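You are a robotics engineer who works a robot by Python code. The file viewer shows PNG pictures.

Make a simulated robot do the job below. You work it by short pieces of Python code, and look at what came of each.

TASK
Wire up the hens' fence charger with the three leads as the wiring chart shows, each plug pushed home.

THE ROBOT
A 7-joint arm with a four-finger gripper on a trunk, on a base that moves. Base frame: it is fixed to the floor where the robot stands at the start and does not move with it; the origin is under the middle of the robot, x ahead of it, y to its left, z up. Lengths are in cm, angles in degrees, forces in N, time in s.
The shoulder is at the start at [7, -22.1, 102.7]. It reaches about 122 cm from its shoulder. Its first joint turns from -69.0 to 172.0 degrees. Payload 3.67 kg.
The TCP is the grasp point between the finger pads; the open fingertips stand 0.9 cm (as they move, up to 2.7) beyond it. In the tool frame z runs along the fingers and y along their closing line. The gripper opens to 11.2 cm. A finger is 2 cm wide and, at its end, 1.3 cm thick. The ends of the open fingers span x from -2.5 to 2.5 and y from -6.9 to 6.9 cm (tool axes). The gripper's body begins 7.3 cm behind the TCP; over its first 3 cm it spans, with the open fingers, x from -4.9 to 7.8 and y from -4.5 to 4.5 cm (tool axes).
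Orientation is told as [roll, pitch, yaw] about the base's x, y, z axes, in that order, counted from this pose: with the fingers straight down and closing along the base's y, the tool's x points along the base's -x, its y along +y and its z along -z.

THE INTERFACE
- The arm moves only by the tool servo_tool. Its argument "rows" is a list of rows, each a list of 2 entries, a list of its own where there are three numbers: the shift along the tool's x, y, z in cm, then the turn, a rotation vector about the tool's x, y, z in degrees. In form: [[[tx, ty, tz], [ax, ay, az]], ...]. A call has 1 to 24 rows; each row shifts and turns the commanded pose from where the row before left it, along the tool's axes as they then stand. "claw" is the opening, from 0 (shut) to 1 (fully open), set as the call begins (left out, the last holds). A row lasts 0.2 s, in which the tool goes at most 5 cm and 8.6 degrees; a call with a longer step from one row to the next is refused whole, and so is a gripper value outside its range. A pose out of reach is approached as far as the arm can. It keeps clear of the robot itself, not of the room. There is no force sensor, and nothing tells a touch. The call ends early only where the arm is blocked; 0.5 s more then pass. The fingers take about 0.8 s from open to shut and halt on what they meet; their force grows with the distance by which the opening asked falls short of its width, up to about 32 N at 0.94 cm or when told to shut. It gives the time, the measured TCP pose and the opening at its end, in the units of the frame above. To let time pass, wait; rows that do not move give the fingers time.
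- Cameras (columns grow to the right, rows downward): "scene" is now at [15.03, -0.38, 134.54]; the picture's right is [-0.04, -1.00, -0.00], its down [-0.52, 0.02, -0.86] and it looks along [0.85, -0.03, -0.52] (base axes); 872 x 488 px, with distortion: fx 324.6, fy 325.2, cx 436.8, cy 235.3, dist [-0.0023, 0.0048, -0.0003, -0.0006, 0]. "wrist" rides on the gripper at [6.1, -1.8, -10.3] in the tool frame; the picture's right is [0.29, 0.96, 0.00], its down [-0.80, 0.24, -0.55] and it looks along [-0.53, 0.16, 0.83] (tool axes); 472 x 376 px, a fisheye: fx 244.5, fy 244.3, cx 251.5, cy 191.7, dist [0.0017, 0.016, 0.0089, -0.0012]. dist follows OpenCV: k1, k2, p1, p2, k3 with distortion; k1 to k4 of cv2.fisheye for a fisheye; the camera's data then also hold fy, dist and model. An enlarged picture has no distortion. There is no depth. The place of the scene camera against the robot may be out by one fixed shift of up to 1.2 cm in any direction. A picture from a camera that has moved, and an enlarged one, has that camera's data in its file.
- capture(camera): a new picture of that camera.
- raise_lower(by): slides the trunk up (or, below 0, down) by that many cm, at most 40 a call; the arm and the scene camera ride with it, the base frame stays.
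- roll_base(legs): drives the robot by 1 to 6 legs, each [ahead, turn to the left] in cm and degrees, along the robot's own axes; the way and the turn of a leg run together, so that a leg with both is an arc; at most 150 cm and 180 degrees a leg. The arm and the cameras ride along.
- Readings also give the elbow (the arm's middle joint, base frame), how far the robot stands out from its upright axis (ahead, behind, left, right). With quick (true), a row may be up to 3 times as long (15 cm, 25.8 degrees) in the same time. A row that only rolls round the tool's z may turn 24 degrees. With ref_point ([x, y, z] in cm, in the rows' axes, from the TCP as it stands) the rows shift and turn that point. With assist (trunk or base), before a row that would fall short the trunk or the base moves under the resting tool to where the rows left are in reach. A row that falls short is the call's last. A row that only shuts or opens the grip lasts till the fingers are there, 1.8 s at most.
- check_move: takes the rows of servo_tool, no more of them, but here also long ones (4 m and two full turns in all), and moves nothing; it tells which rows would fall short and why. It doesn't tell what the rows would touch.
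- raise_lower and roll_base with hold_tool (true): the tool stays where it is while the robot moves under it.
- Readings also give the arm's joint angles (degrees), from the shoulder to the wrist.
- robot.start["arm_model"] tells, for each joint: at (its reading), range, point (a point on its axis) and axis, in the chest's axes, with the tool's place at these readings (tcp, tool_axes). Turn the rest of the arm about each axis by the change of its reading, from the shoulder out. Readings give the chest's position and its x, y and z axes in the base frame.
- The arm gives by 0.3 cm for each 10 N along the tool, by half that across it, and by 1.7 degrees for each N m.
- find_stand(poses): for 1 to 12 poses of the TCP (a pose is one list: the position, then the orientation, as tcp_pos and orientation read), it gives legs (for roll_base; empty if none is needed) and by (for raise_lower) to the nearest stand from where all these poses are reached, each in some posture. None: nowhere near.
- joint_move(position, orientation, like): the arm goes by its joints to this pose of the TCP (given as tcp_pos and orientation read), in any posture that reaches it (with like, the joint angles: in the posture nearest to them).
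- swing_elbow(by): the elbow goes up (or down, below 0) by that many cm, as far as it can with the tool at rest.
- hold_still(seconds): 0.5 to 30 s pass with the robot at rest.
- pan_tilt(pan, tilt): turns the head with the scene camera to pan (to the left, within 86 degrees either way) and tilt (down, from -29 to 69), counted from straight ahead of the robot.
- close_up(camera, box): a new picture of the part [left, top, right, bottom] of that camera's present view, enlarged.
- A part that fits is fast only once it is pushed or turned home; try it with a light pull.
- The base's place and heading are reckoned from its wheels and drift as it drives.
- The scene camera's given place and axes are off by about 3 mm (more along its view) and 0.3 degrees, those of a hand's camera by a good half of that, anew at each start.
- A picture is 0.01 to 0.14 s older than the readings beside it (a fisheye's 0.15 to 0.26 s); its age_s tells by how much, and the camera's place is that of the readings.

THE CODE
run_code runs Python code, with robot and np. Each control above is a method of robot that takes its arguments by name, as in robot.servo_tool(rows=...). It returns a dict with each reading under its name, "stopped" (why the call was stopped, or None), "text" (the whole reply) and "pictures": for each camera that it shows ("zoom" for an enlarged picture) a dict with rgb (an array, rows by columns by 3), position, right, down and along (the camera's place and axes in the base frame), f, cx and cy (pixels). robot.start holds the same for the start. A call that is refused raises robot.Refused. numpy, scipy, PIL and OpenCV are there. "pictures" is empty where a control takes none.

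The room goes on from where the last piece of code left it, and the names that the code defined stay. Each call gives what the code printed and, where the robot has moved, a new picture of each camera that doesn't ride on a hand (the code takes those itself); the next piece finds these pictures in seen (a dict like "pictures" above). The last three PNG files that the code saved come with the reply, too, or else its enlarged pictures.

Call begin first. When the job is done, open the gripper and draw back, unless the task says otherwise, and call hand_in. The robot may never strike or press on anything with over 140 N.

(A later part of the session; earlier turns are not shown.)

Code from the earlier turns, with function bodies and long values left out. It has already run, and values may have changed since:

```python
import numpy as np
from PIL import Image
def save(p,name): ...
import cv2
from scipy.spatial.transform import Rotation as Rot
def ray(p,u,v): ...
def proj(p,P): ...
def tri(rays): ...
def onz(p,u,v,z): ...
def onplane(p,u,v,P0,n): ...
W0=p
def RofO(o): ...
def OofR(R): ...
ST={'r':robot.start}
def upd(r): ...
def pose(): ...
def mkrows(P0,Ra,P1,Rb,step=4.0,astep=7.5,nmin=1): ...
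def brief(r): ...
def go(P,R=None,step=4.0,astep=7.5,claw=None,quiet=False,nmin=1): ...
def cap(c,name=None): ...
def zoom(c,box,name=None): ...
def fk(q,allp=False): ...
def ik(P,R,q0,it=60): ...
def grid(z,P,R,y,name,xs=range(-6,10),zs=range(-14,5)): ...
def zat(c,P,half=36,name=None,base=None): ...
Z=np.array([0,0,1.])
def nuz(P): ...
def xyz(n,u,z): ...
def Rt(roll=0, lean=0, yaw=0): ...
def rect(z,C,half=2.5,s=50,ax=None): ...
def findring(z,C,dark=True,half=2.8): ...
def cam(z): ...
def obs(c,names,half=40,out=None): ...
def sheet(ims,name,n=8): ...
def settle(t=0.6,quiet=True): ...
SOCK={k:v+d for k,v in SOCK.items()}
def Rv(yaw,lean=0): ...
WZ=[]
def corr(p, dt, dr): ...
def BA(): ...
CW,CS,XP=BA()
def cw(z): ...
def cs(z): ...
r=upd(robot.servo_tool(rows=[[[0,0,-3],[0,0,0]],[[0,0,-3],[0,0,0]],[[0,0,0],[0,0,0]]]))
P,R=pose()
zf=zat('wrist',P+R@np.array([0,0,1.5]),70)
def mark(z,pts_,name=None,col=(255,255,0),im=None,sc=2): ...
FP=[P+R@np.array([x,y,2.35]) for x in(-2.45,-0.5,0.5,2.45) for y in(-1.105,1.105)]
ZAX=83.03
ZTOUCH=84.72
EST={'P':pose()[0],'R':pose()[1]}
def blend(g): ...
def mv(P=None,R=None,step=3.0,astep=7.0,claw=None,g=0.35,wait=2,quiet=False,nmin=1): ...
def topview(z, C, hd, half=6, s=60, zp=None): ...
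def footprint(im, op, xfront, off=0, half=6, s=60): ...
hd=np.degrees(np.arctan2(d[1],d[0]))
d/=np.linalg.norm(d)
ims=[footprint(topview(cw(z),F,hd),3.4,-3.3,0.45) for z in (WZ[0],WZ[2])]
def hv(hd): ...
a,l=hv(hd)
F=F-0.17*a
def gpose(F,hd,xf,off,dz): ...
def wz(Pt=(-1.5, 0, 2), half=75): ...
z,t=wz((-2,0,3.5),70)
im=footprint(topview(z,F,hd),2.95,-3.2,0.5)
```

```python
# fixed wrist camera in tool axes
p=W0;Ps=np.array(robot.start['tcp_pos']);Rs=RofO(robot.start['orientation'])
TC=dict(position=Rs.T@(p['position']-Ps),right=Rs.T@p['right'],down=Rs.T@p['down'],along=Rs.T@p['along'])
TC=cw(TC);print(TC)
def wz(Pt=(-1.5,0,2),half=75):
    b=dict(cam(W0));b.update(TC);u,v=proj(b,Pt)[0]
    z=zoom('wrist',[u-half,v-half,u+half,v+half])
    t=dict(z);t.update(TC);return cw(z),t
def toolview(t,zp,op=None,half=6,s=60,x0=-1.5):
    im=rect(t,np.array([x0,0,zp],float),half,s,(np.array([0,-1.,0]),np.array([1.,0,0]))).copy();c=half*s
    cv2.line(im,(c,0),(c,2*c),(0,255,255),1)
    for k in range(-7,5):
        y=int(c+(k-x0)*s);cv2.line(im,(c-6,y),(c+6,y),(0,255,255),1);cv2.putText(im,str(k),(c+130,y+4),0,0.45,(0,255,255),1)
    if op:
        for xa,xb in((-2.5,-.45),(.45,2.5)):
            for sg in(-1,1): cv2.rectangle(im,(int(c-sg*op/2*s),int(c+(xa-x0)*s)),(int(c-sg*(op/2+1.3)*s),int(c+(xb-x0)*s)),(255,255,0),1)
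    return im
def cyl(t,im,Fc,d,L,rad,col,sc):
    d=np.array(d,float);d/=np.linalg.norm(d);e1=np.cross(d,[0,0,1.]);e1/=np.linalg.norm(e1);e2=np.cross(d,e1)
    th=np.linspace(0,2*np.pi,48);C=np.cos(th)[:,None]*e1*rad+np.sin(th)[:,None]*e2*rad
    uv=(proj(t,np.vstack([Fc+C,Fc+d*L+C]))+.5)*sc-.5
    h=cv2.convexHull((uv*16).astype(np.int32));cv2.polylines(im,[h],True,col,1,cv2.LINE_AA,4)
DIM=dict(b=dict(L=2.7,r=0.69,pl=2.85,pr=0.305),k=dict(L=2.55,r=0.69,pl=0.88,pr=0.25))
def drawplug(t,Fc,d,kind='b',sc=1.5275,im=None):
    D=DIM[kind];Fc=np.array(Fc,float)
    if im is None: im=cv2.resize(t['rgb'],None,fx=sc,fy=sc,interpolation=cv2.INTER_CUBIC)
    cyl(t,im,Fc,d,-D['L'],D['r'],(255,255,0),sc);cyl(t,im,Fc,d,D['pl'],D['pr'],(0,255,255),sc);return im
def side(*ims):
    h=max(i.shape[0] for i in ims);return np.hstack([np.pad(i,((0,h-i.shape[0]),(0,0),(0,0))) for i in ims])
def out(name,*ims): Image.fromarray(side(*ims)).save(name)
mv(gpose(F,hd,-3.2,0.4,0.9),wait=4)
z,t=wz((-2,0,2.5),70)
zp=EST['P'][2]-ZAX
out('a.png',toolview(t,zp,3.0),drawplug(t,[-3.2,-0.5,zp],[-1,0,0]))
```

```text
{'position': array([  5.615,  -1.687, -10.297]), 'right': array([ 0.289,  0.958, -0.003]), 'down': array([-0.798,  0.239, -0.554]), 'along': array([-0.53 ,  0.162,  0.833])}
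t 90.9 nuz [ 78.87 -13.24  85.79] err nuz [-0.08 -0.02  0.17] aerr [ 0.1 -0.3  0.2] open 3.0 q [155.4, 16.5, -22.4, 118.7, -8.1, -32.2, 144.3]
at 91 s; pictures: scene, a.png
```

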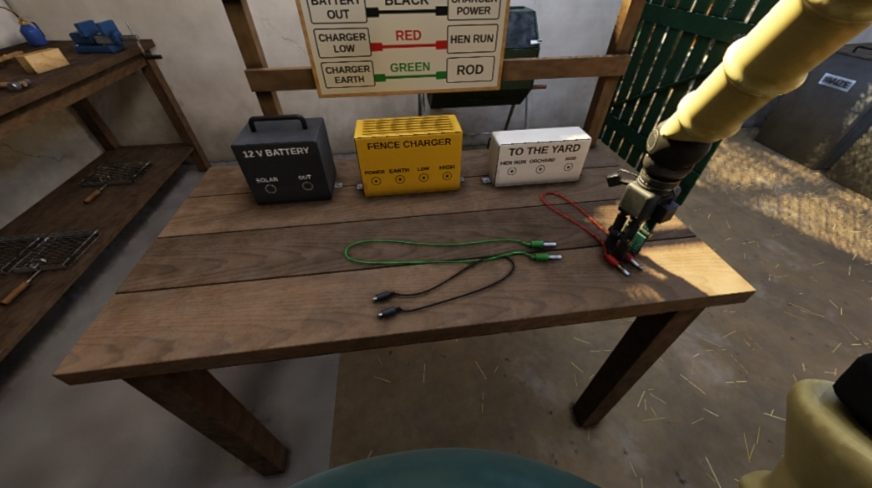

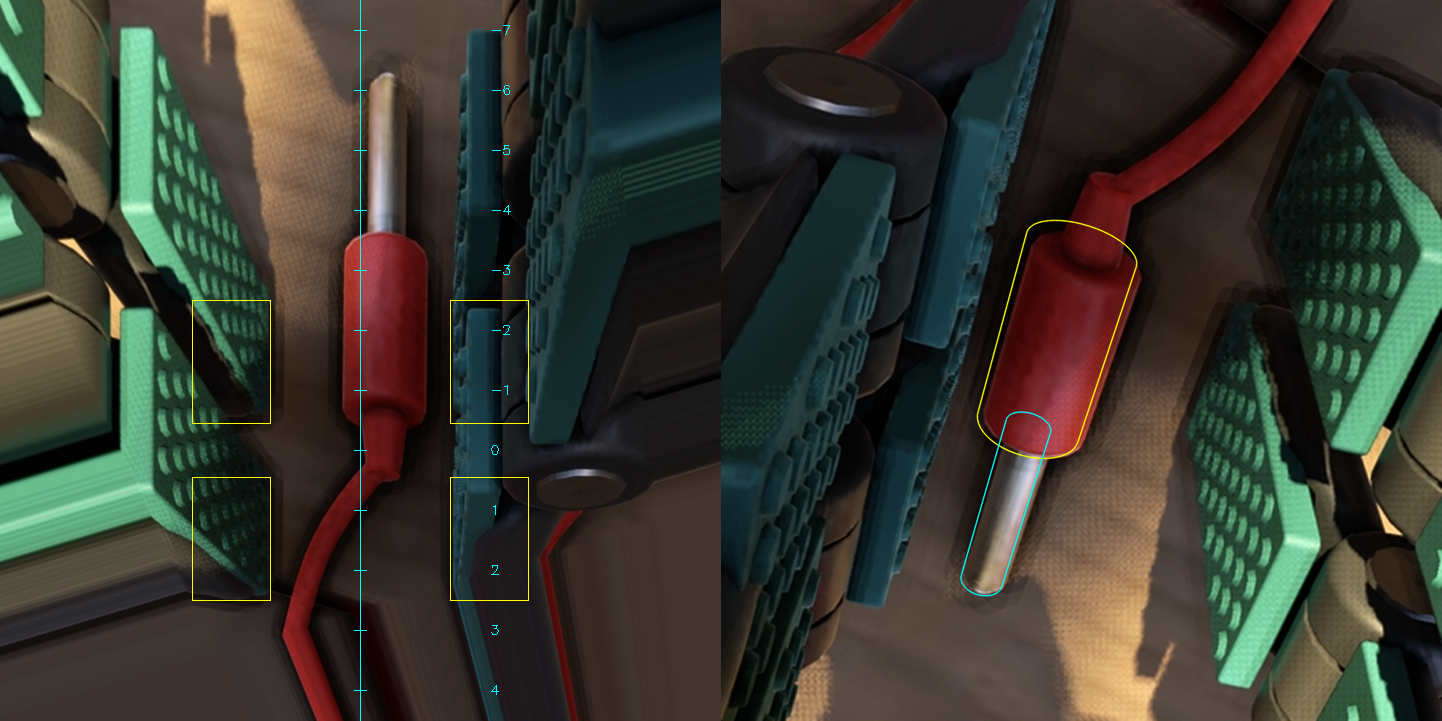

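```python
def rel(dx=0,dy=0,dz=0,**k): return mv(EST['P']+EST['R']@np.array([dx,dy,dz],float),**k)
P=EST['P'].copy();P[2]=ZTOUCH+0.15
mv(P,wait=3)
rel(dy=-0.25,claw=0.19,wait=3)
rel(dy=-0.17,claw=0.15,wait=3)
mv(claw=0.0,wait=6,g=0)
z,t=wz((-2,0,1.7),70);zp=EST['P'][2]-ZAX
i1=drawplug(t,[-3.22,0,zp],[-1,0,0])
rel(dz=-3,step=1.0,wait=4)
z,t=wz((-2,0,1.7),70)
out('a.png',i1,drawplug(t,[-3.22,0,zp],[-1,0,0]));print(zp)
```

```text
t 91.9 nuz [ 78.85 -13.3   84.92] err nuz [-0.06 -0.07  0.05] aerr [ 0.2 -0.3  0.1] open 3.0 q [154.7, 16.7, -22.3, 118.8, -7.9, -31.4, 144.1]
t 92.8 nuz [ 78.79 -12.89  84.9 ] err nuz [-0.03  0.12  0.01] aerr [-0.1  0.  -0.3] open 2.08 q [154.6, 16.3, -22.2, 118.9, -7.6, -31.5, 144.5]
t 93.8 nuz [ 78.72 -12.76  85.01] err nuz [-0.05  0.05  0.12] aerr [-0.  -0.1 -0.2] open 1.64 q [154.6, 16.3, -22.1, 119.1, -7.5, -31.3, 144.5]
t 95.6 nuz [ 78.82 -12.67  84.91] err nuz [ 0.06  0.12 -0.02] aerr [-0.1 -0.1  0.2] open 1.41 q [154.9, 16.7, -21.8, 119.2, -8.9, -31.3, 145.6]
t 97.3 nuz [ 78.76 -12.78  87.8 ] err nuz [ 0.03  0.01 -0.13] aerr [-0.1  0.3  0.1] open 1.41 q [157.3, 15.3, -22.3, 118.6, -8.0, -34.9, 145.0]
1.9033278630575126
at 97 s; pictures: scene, a.png
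```

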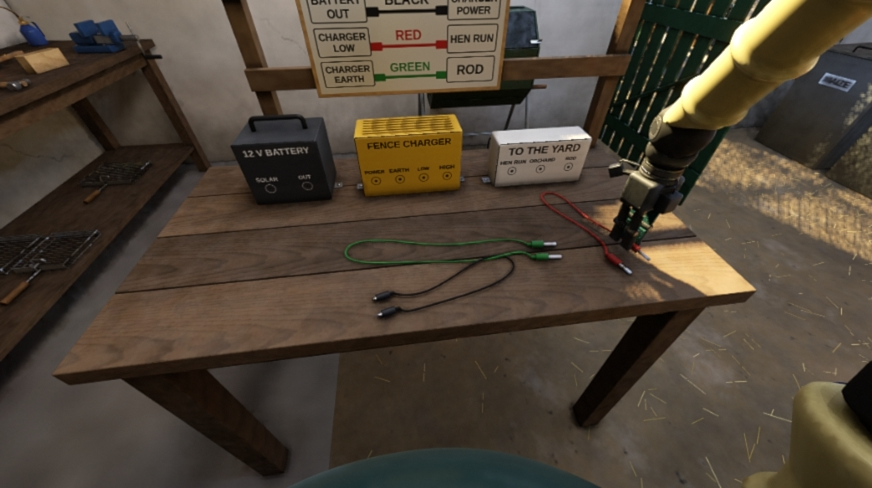

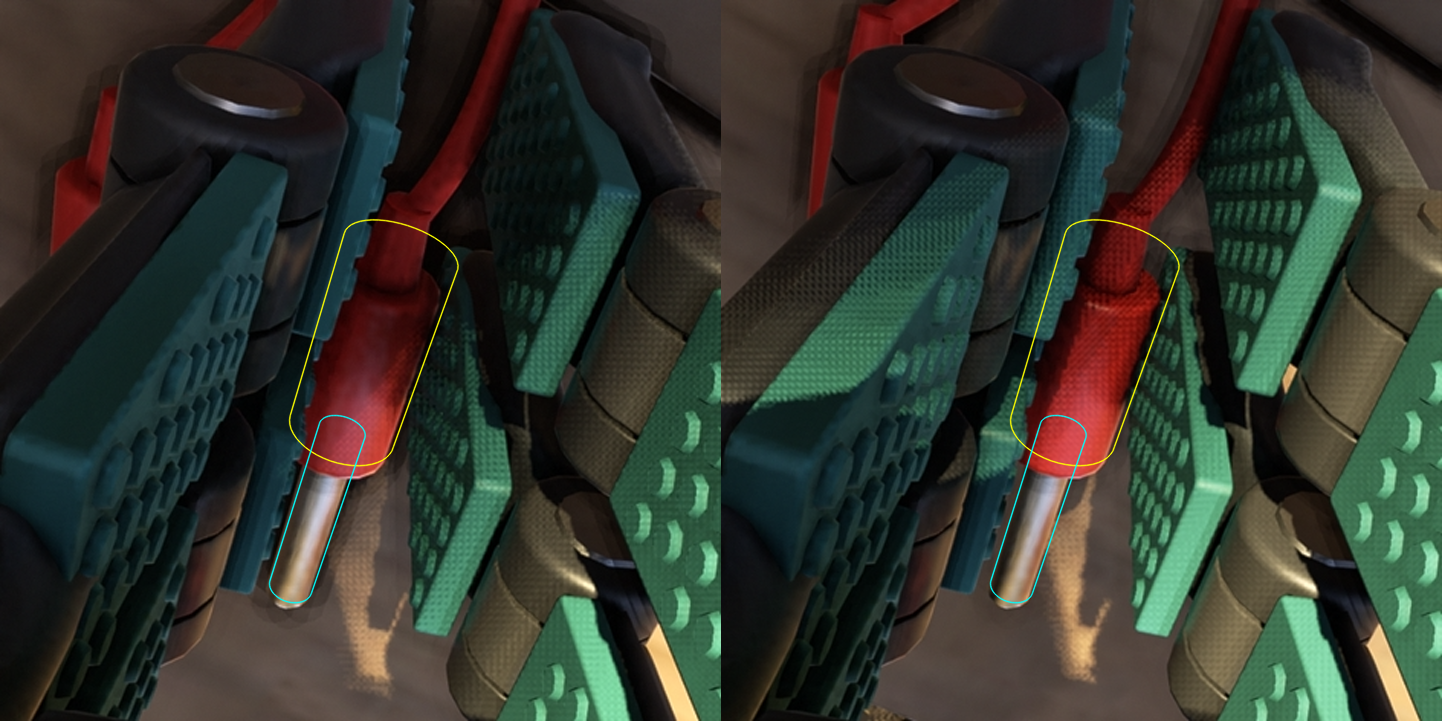

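```python
mv([74,-35,93],Rv(-152),wait=4)
def sz(Pt=(-2.5,0,1.5),half=30):
    P,R=pose();z=cs(zat('scene',P+R@np.array(Pt,float),half))
    t=dict(z);t['position']=R.T@(z['position']-P)
    for k in('right','down','along'): t[k]=R.T@z[k]
    return z,t
zs,ts=sz()
print(cam(ts))
def sideview(t,y=0,half=5,s=70,x0=-2.0,z0=1.0):
    sg=np.sign(t['right'][0])
    im=rect(t,np.array([x0,y,z0],float),half,s,(np.array([sg,0,0.]),np.array([0,0,1.]))).copy();c=half*s
    for k in range(-7,4):
        for j in range(-3,5): cv2.drawMarker(im,(int(c+sg*(k-x0)*s),int(c+(j-z0)*s)),(255,0,0) if k==0 or j==0 else (0,255,255),cv2.MARKER_CROSS,5,1)
    return im
im=drawplug(ts,[-3.5,0,1.85],[-1,0,0],sc=1.0)
FP=[[x,y,2.37] for x in(-2.48,-0.47,0.47,2.48) for y in(-0.7,0.7)]
mark(ts,FP,None,(255,0,255),im,1)
out('a.png',im,sideview(ts))
```

```text
t 99.2 nuz [ 81.23 -10.06  92.96] err nuz [-0.01 -0.03 -0.04] aerr [-0.1 -0.1 -0.3] open 1.41 q [161.8, 18.9, -15.3, 116.0, -18.7, -42.4, 127.7]
{'position': array([ -1.685, -64.155, -40.233]), 'right': array([-0.804,  0.595,  0.003]), 'down': array([-0.398, -0.541,  0.741]), 'along': array([0.442, 0.594, 0.672]), 'f': 4710.1, 'cx': -2413.3, 'cy': 454.5, 'age_s': 0.037}
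at 99 s; pictures: scene, a.png
```

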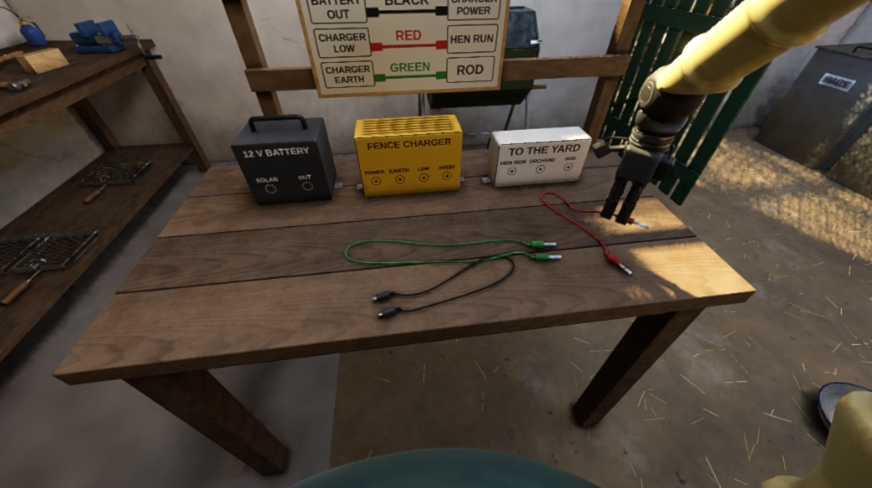

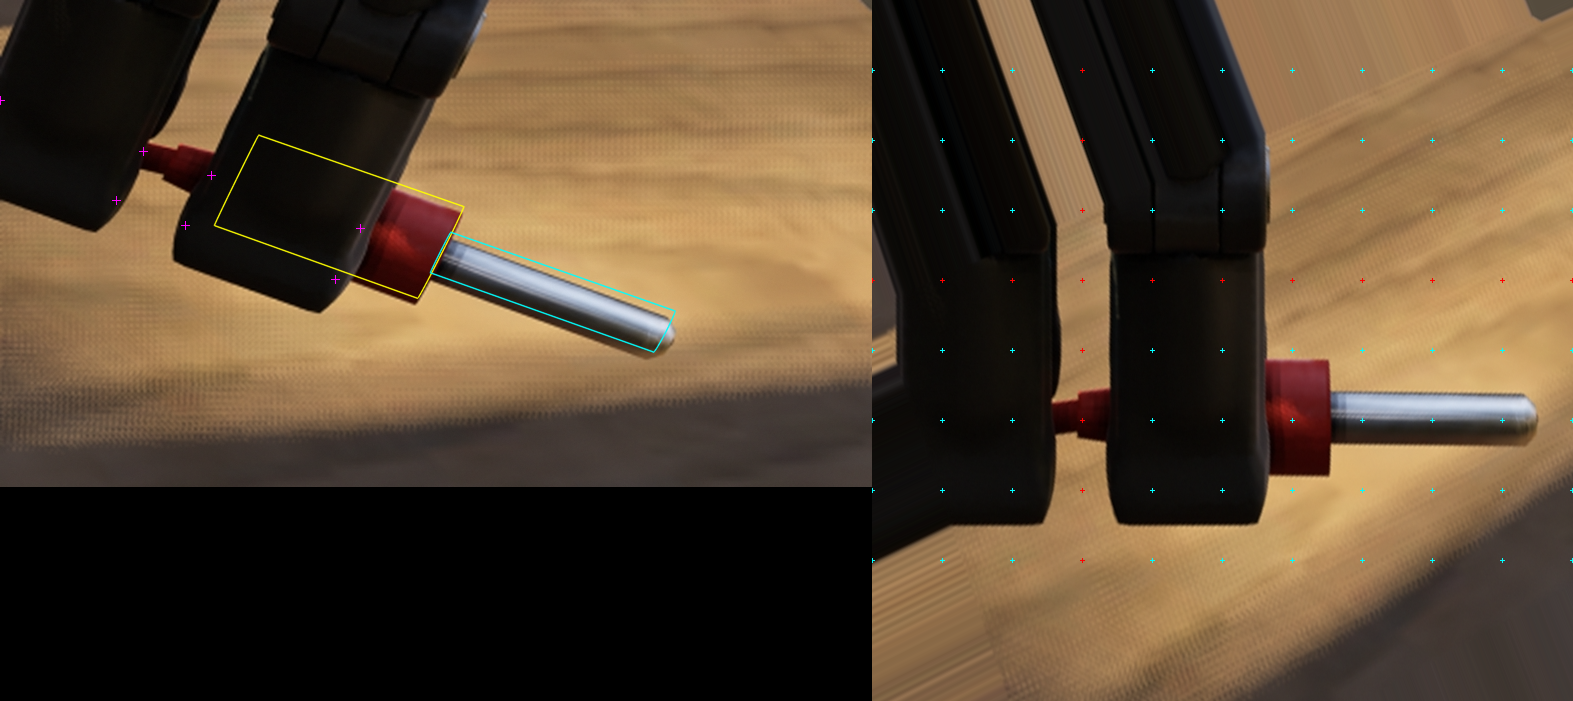

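```python
YAW=-18.33
N=np.array([np.cos(np.radians(YAW)),np.sin(np.radians(YAW)),0]);U=np.array([-N[1],N[0],0])
TIP=np.array([-6.52,0,1.99])
def spose(k,gap,R,tip,du=0,dz=0): return SOCK[k]-N*gap+U*du+Z*dz-R@tip
mv(xyz(86,-3,94),Rv(-85),wait=0)
mv(xyz(92,3,92),Rt(),wait=0)
mv(spose('HEN',4,Rt(),TIP),Rt())
mv(spose('HEN',1.0,Rt(),TIP),Rt(),step=1.5,wait=4)
def faceview(t,k,tip,half=1.6,s=200):
    # the face, as the pose estimate places it; centre = where the pin's line meets it
    P,R=EST['P'],EST['R'];z=dict(t);z['position']=P+R@t['position']
    for q in('right','down','along'): z[q]=R@t[q]
    T=P+R@tip;gap=(SOCK[k]-T)@N;C=T+N*gap
    im=rect(z,C,half,s).copy();c=int(half*s)
    cv2.circle(im,(c,c),int(0.34*s),(0,255,255),1);cv2.circle(im,(c,c),int(1.16*s),(0,255,255),1)
    for j in range(-5,6):
        cv2.drawMarker(im,(c+int(j*0.1*s),c),(255,255,0),cv2.MARKER_CROSS,7 if j%5==0 else 3,1);cv2.drawMarker(im,(c,c+int(j*0.1*s)),(255,255,0),cv2.MARKER_CROSS,7 if j%5==0 else 3,1)
    print('gap',round(gap,2),'reckoned tip-socket (u,z)',nuz(C-SOCK[k])[1:].round(2))
    return im,z,C
z,t=wz((-6,0,2),45)
im,_,_=faceview(t,'HEN',TIP)
out('a.png',drawplug(t,[-3.53,0,1.96],[-1,0,0.012]),im)
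```

```text
t 101.7 nuz [86.06 -2.94 93.95] err nuz [ 0.06  0.06 -0.05] aerr [0.2 0.3 0.1] open 1.38 q [158.8, 29.4, 2.6, 112.2, -36.9, -51.6, 83.3]
t 104.1 nuz [92.07  3.1  91.87] err nuz [ 0.07  0.1  -0.13] aerr [ 0.   0.1 -0.1] open 1.38 q [146.6, 36.5, 21.2, 106.2, -50.2, -59.6, 31.8]
t 105.3 nuz [96.53  3.56 89.  ] err nuz [-0.    0.07 -0.13] aerr [ 0.1 -0.  -0.2] open 1.38 q [140.2, 34.3, 23.1, 100.0, -49.6, -58.5, 30.1]
t 107.2 nuz [99.57  3.5  89.13] err nuz [0.04 0.01 0.  ] aerr [ 0.  -0.2  0.3] open 1.38 q [137.8, 32.9, 24.1, 95.4, -48.3, -59.4, 27.5]
gap 0.98 reckoned tip-socket (u,z) [0.02 0.01]
at 107 s; pictures: scene, a.png
```

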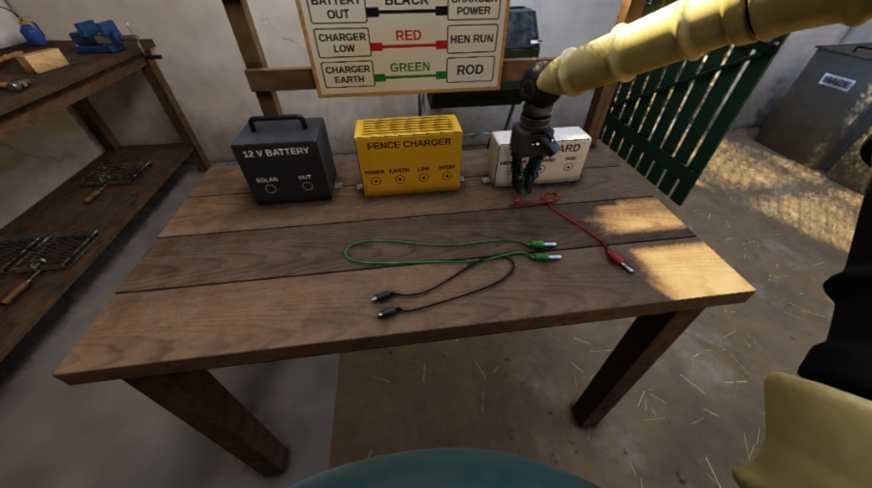

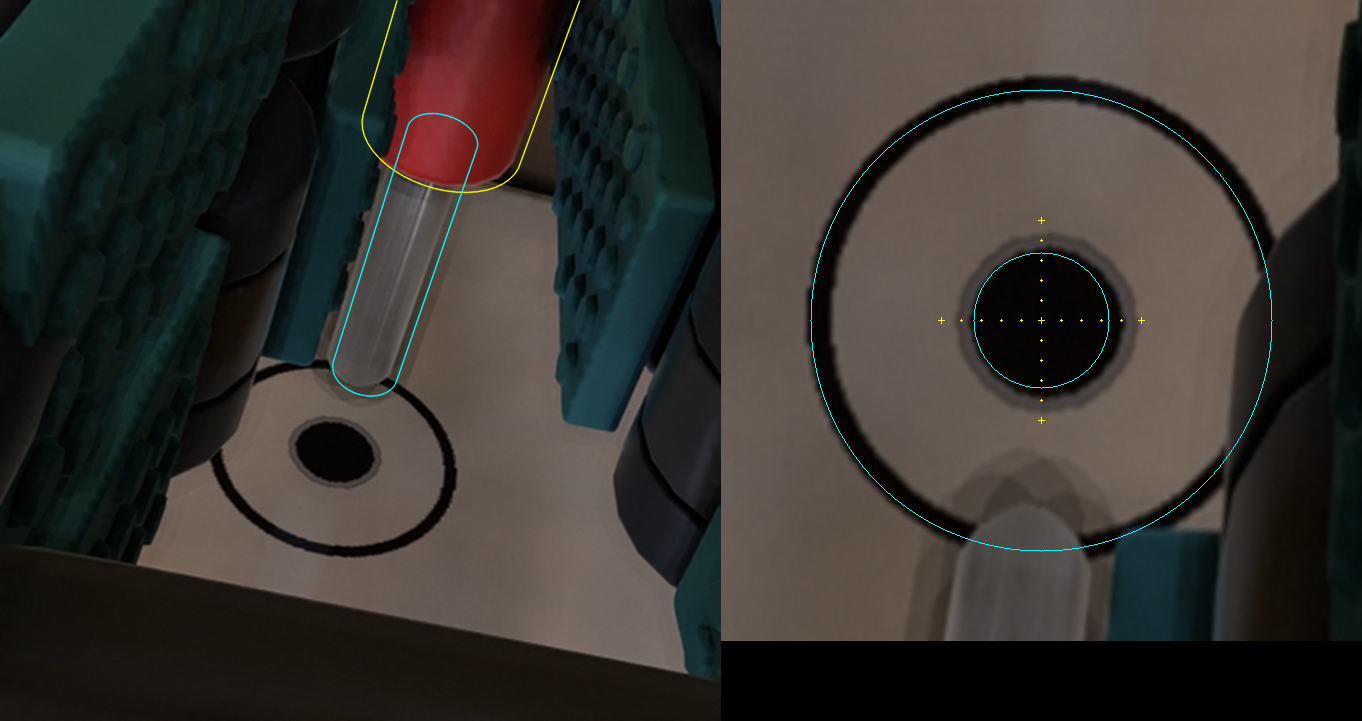

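```python
def push(d,step=0.4,lim=0.45,**k):
    n=int(np.ceil(abs(d)/step-1e-9))
    for i in range(n):
        r=mv(EST['P']+N*d/n,g=0,wait=2,**k)
        e=(pose()[0]-EST['P'])@N
        if r['stopped'] or abs(e)>lim: print('lag',e);return False
    return True
push(0.7,0.7);z,t=wz((-6,0,2),45);i1=drawplug(t,[-3.53,0,1.96],[-1,0,0.012])
push(1.3,0.35,lim=0.3)
z,t=wz((-6,0,2),45)
out('a.png',i1,drawplug(t,[-3.53,0,1.96],[-1,0,0.012]))
```

```text
t 108.0 nuz [100.2    3.56  88.98] err nuz [-0.04  0.07 -0.15] aerr [ 0.  -0.1  0.2] open 1.38 q [136.9, 33.0, 24.9, 94.3, -48.6, -60.0, 27.4]
t 108.8 nuz [100.59   3.42  89.18] err nuz [ 0.02 -0.08  0.05] aerr [ 0.  -0.1  0.2] open 1.38 q [136.7, 32.9, 25.0, 93.8, -48.4, -60.2, 27.2]
t 109.9 nuz [100.89   3.53  89.14] err nuz [-0.01  0.03  0.01] aerr [ 0.1 -0.2  0.2] open 1.38 q [136.4, 32.7, 25.1, 93.4, -48.2, -60.2, 26.9]
t 110.5 nuz [101.09   3.58  89.21] err nuz [-0.13  0.09  0.08] aerr [ 0.  -0.4  0.3] open 1.38 q [136.2, 32.6, 25.3, 92.9, -48.1, -60.3, 26.6]
t 111.2 nuz [101.54   3.5   89.21] err nuz [-0.    0.01  0.08] aerr [ 0.  -0.5  0.2] open 1.37 q [135.9, 32.4, 25.4, 92.3, -48.0, -60.4, 26.4]
at 111 s; pictures: scene, a.png
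```

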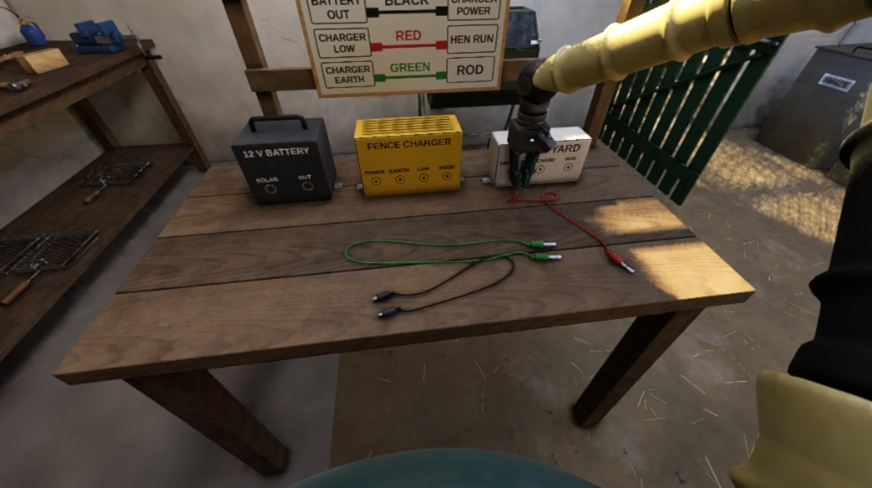

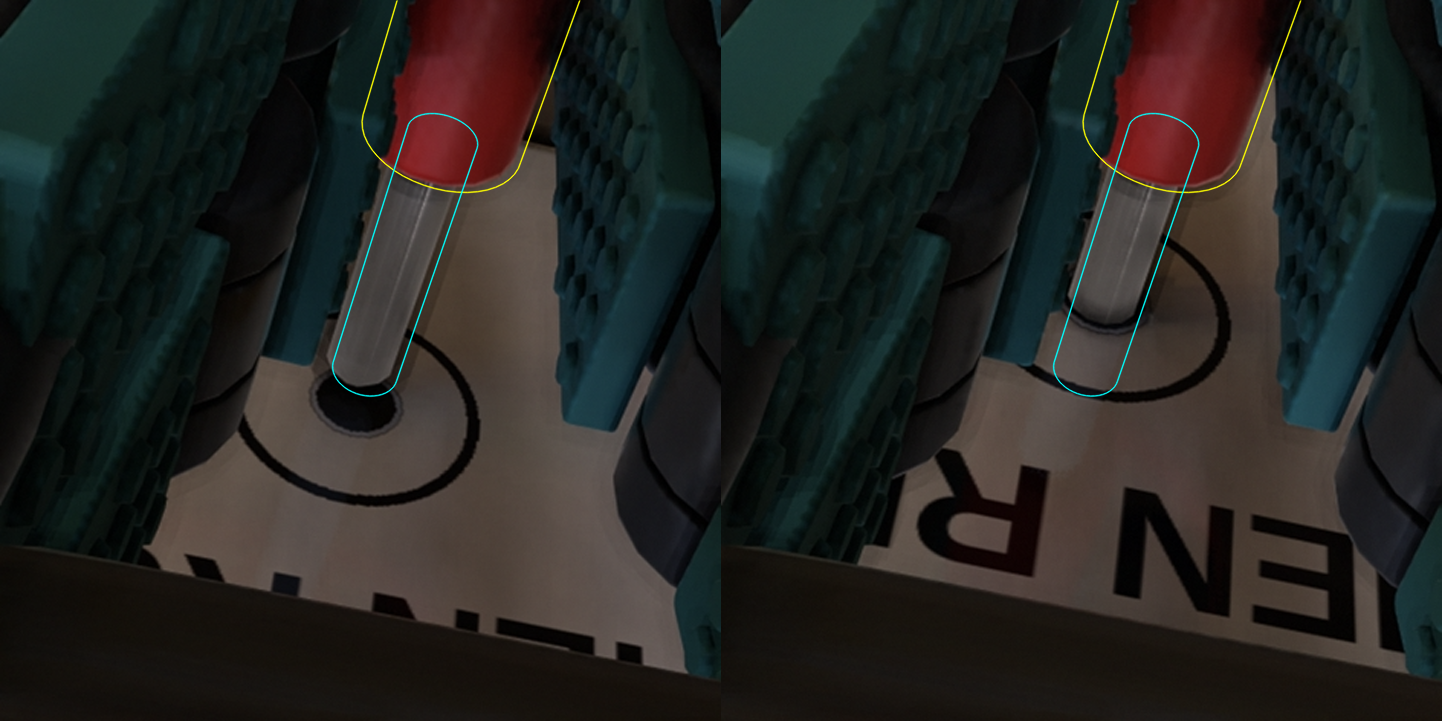

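```python
push(1.2,0.4,lim=0.35)
push(1.0,0.2,lim=0.35)
z,t=wz((-4,0,2),45)
out('a.png',drawplug(t,[-3.53,0,1.96],[-1,0,0.012]),faceview(t,'HEN',TIP)[0])
```

```text
t 111.9 nuz [101.8    3.48  89.21] err nuz [-0.15 -0.01  0.08] aerr [ 0.  -0.3  0.2] open 1.37 q [135.5, 32.1, 25.5, 91.6, -47.7, -60.7, 26.1]
t 112.6 nuz [102.18   3.68  89.1 ] err nuz [-0.17  0.19 -0.03] aerr [-0.1 -0.3  0.1] open 1.37 q [135.2, 31.9, 25.6, 91.0, -47.5, -60.7, 26.0]
t 113.3 nuz [102.35   3.51  89.08] err nuz [-0.4   0.01 -0.05] aerr [-0.1  0.2  0.2] open 1.37 q [134.8, 31.7, 25.8, 90.3, -47.2, -61.3, 25.5]
lag -0.3953516602714265
t 114.0 nuz [102.64   3.55  89.24] err nuz [-0.3   0.06  0.11] aerr [-0.2  0.3  0.2] open 1.37 q [134.5, 31.4, 25.8, 89.8, -47.0, -61.6, 25.4]
t 114.7 nuz [102.86   3.47  89.25] err nuz [-0.29 -0.02  0.12] aerr [-0.2  0.2  0.3] open 1.37 q [134.4, 31.5, 25.9, 89.5, -46.9, -61.6, 25.0]
t 115.4 nuz [103.06   3.44  89.17] err nuz [-0.29 -0.05  0.04] aerr [-0.2  0.2  0.4] open 1.37 q [134.2, 31.4, 26.0, 89.3, -46.9, -61.7, 24.8]
t 116.1 nuz [103.23   3.4   89.29] err nuz [-0.32 -0.1   0.16] aerr [-0.3  0.2  0.1] open 1.37 q [134.0, 31.1, 26.0, 88.7, -46.7, -61.8, 24.8]
t 116.8 nuz [103.5    3.53  89.2 ] err nuz [-0.24  0.04  0.07] aerr [-0.2  0.5  0.2] open 1.37 q [133.8, 31.0, 26.1, 88.3, -46.5, -62.1, 24.6]
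gap -3.22 reckoned tip-socket (u,z) [0.02 0.01]
at 117 s; pictures: scene, a.png
```

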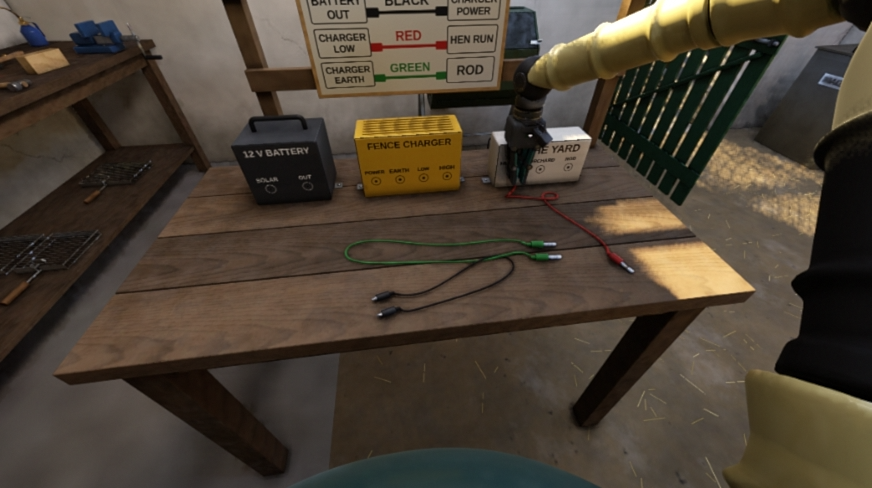

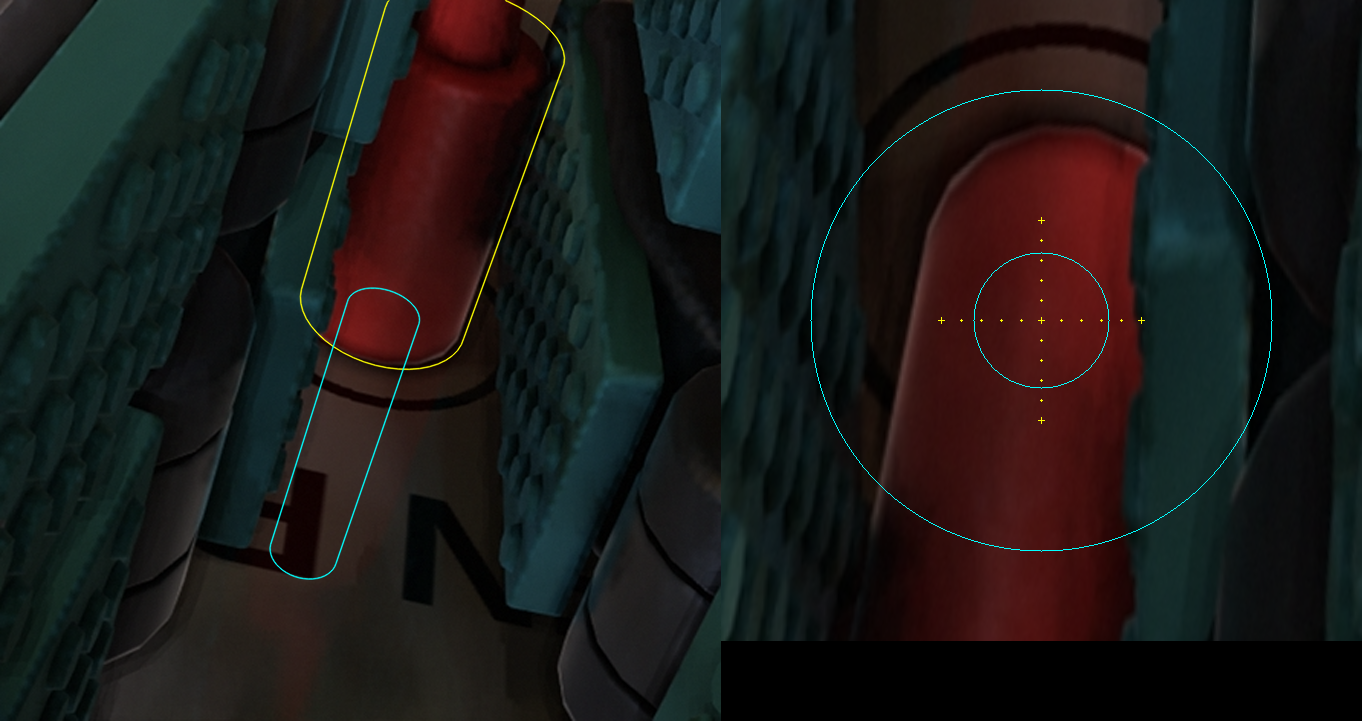

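```python
push(0.4,0.2,lim=0.75)
z,t=wz((-4,0,2),45);i1=drawplug(t,[-3.53,0,1.96],[-1,0,0.012])
e=(pose()[0]-EST['P'])@N
mv(EST['P']+N*e,g=0,wait=3)
mv(claw=0.3,wait=4,g=0.3)
mv(EST['P']+Z*4-N*1.0,step=1.5,wait=3)
z,t=wz((-4.5,0,6),40)
zs=zat('scene',SOCK['HEN']-N*2,30)
out('a.png',i1,cv2.resize(z['rgb'],(721,721)));save(zs,'b.png')
```

```text
t 117.5 nuz [103.53   3.53  89.19] err nuz [-0.41  0.04  0.06] aerr [-0.1  0.4  0. ] open 1.37 q [133.7, 31.0, 26.1, 88.2, -46.4, -62.1, 24.6]
t 118.2 nuz [103.62   3.56  89.18] err nuz [-0.53  0.06  0.05] aerr [-0.2  0.8  0. ] open 1.37 q [133.4, 30.8, 26.2, 87.7, -46.0, -62.6, 24.4]
t 119.1 nuz [103.59   3.55  89.13] err nuz [-0.03  0.05  0.  ] aerr [-0.   0.3  0.2] open 1.37 q [133.6, 31.4, 26.6, 88.4, -47.0, -62.3, 25.0]
t 121.3 nuz [103.58   3.43  89.17] err nuz [-0.04 -0.07  0.04] aerr [-0.   0.3  0.2] open 3.36 q [133.6, 31.4, 26.5, 88.3, -46.9, -62.3, 24.8]
t 123.1 nuz [102.69   3.42  93.13] err nuz [ 0.08 -0.06 -0.01] aerr [-0.   0.2  0.2] open 3.36 q [137.1, 31.5, 26.2, 89.1, -45.6, -64.8, 24.4]
at 123 s; pictures: scene, a.png, b.png
```

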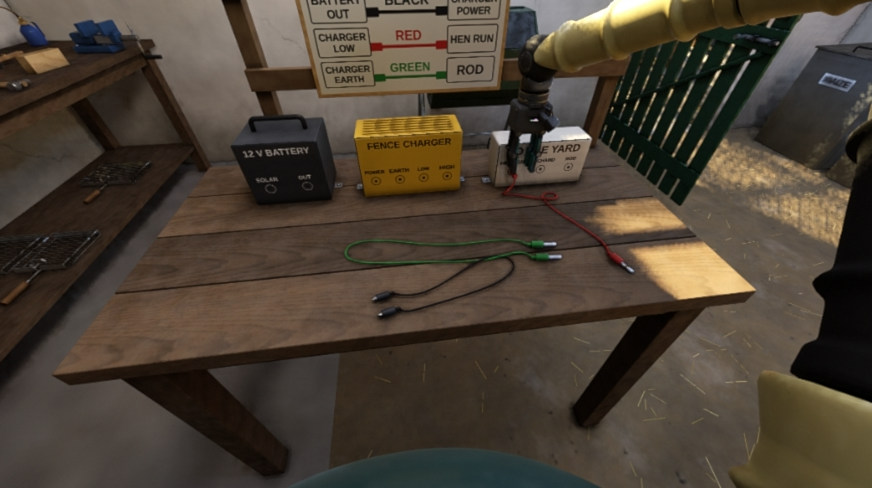

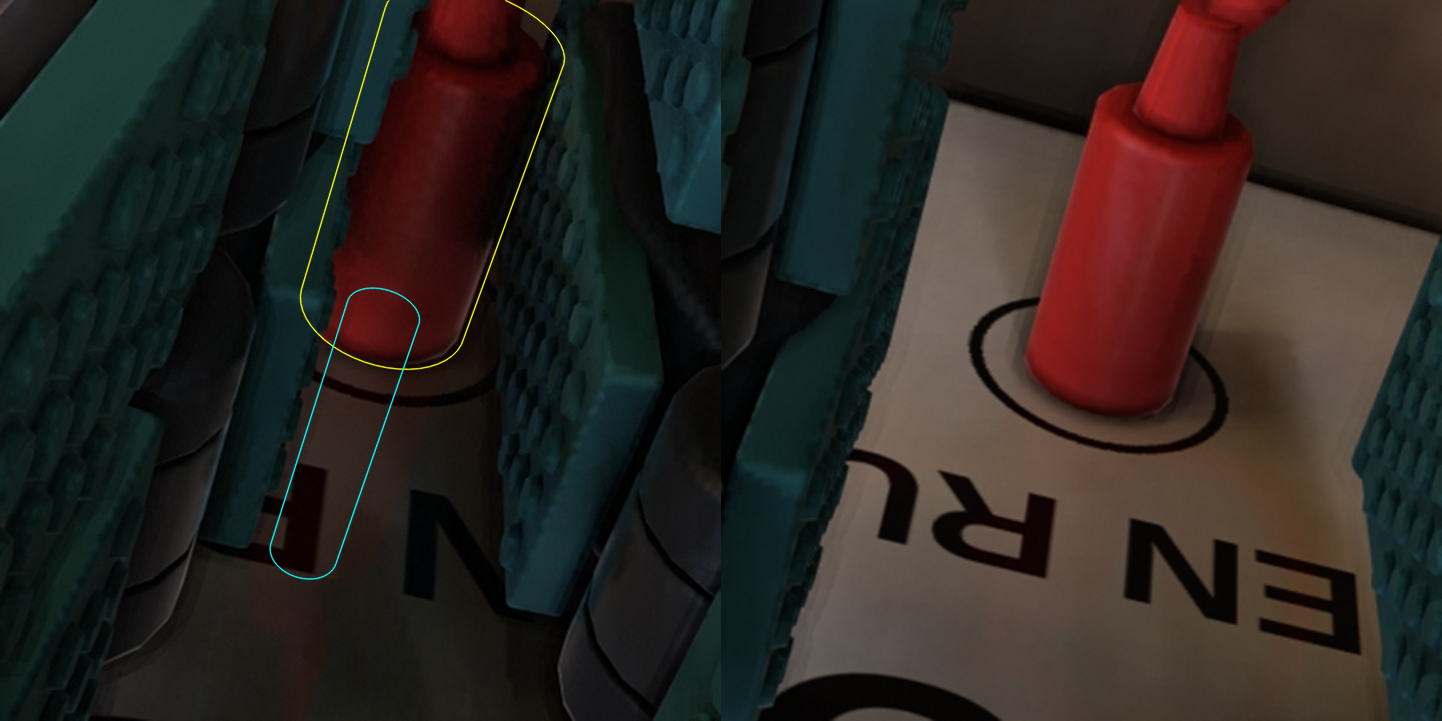

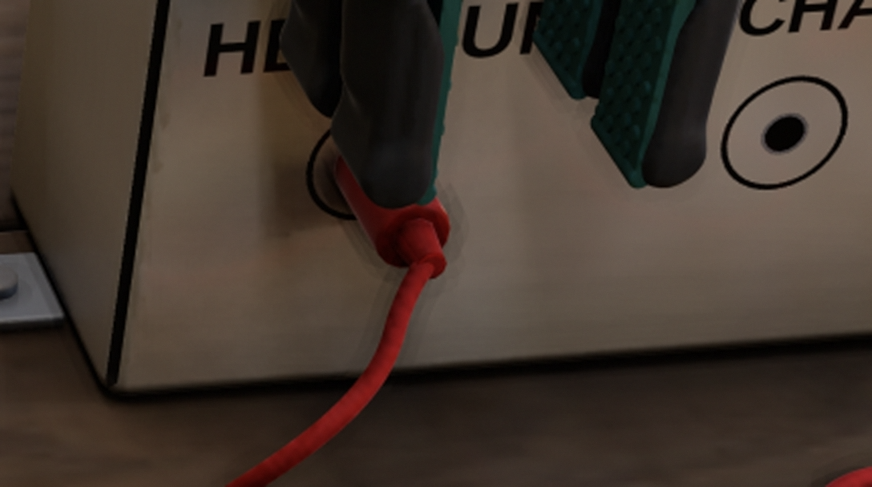

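```python
mv(xyz(94,0,97),Rt(),wait=0,quiet=True)
mv(xyz(84,-6,95),Rv(-100),wait=0,quiet=True)
d=XP['rLt']-XP['rLc'];hd=np.degrees(np.arctan2(d[1],d[0]));d/=np.linalg.norm(d)
F=XP['rLc']+d*1.25;F[2]=ZAX
mv(gpose(F,hd,-3.7,0.6,7),Rv(hd),claw=0.36)
zs,ts=sz((-4.9,0,-9),45)
im=rect(ts,np.array([-4.9,0,-9.]),7,50,(np.array([0,-1.,0]),np.array([0,0,1.]))).copy()
for j in range(-6,7):
    for k in range(-6,7): cv2.drawMarker(im,(350+50*j,350+50*k),(255,0,0) if j==0 or k==0 else (0,255,255),cv2.MARKER_CROSS,5,1)
out('b.png',zs['rgb'],im);print(ts['position'])
mv(gpose(F,hd,-3.7,0.6,1.6),Rv(hd),wait=4)
z,t=wz((-1.5,0,3),80);zp=EST['P'][2]-ZAX
out('a.png',toolview(t,zp,4.0),drawplug(t,[-3.7,-0.6,zp],[-1,0,0]))
```

```text
t 130.0 nuz [78.34 -9.59 91.74] err nuz [-0.1  -0.14  0.02] aerr [ 0.3 -0.1 -0.1] open 4.07 q [160.7, 11.1, -21.4, 120.0, -4.3, -38.1, 144.5]
[-31.075 -53.587 -41.169]
t 131.3 nuz [78.46 -9.5  86.51] err nuz [ 0.01 -0.04  0.19] aerr [-0.3  0.1  0.1] open 4.07 q [155.5, 11.8, -21.0, 121.3, -3.5, -31.8, 143.8]
at 131 s; pictures: scene, b.png, a.png
```

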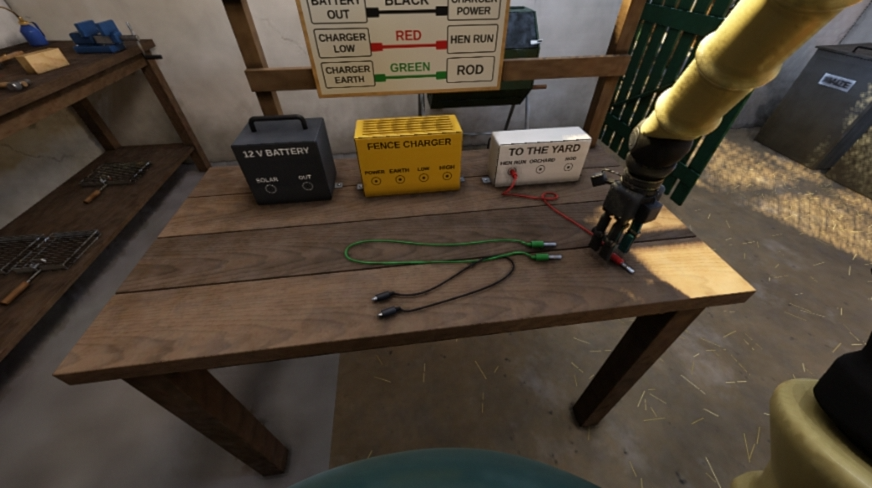

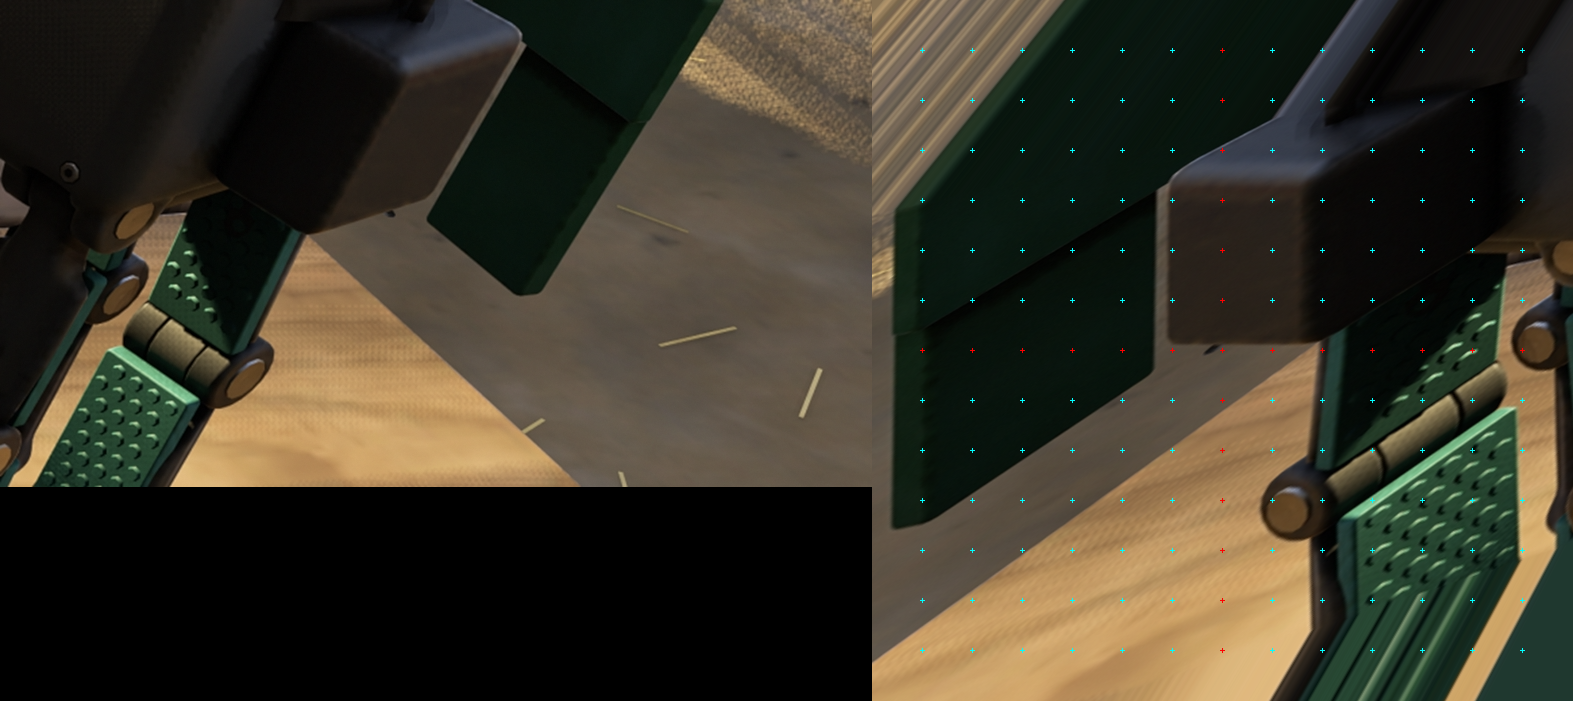

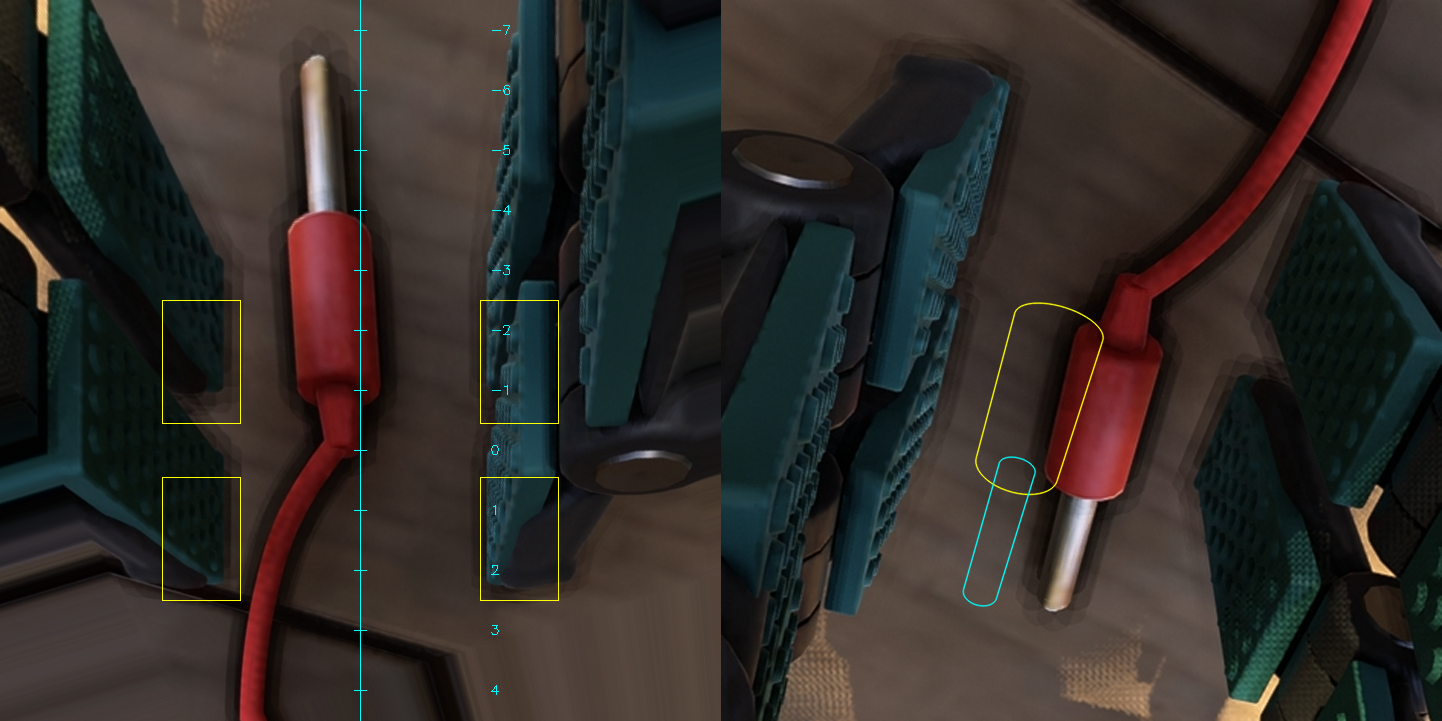

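```python
F=EST['P']+EST['R']@np.array([-3.55,0.52,zp]);hd+=3.3
def gp(F,hd,xf,off,dz,lean):
    R=Rv(hd,lean);a,l=hv(hd);P=F-R@np.array([xf,0,1.9])+off*l
    P[2]=ZTOUCH+dz+2.5*np.sin(np.radians(lean));return P,R
def planeview(t,op=None,half=6,s=60,x0=-1.5):
    # top view on the plugs' axis plane, in the level frame under the tool
    P,R=EST['P'],EST['R'];z=dict(t);z['position']=P+R@t['position']
    for q in('right','down','along'): z[q]=R@t[q]
    a=-R[:,0].copy();a[2]=0;a/=np.linalg.norm(a);l=np.array([-a[1],a[0],0])
    O=P+R@np.array([0,0,1.9]);O[2]=ZAX
    im=rect(z,O-a*x0,half,s,(-l,-a)).copy();c=half*s
    cv2.line(im,(c,0),(c,2*c),(0,255,255),1)
    for k in range(-7,5):
        y=int(c+(k-x0)*s);cv2.line(im,(c-6,y),(c+6,y),(0,255,255),1);cv2.putText(im,str(k),(c+130,y+4),0,0.45,(0,255,255),1)
    if op:
        for xa,xb in((-2.5,-.45),(.45,2.5)):
            for sg in(-1,1): cv2.rectangle(im,(int(c-sg*op/2*s),int(c+(xa-x0)*s)),(int(c-sg*(op/2+1.3)*s),int(c+(xb-x0)*s)),(255,255,0),1)
    return im,z,(O,a,l)
def look(F,hd,kind='b',op=None,name='a.png'):
    z,t=wz((-1.5,0,2.5),80);im,z,fr=planeview(t,op or ST['r']['opening'])
    out(name,im,drawplug(z,F,hv(hd)[0],kind));return fr
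mv(*gp(F,hd,-3.65,0.3,1.6,2),wait=0,quiet=True)
mv(*gp(F,hd,-3.65,0.3,0.6,2),wait=4)
fr=look(F,hd)
```

```text
t 133.0 nuz [78.68 -9.89 85.48] err nuz [-0.1   0.13  0.07] aerr [-0.3  0.1  0.2] open 4.07 q [153.6, 12.0, -20.8, 119.8, -4.7, -33.0, 141.6]
at 133 s; pictures: scene, a.png
```

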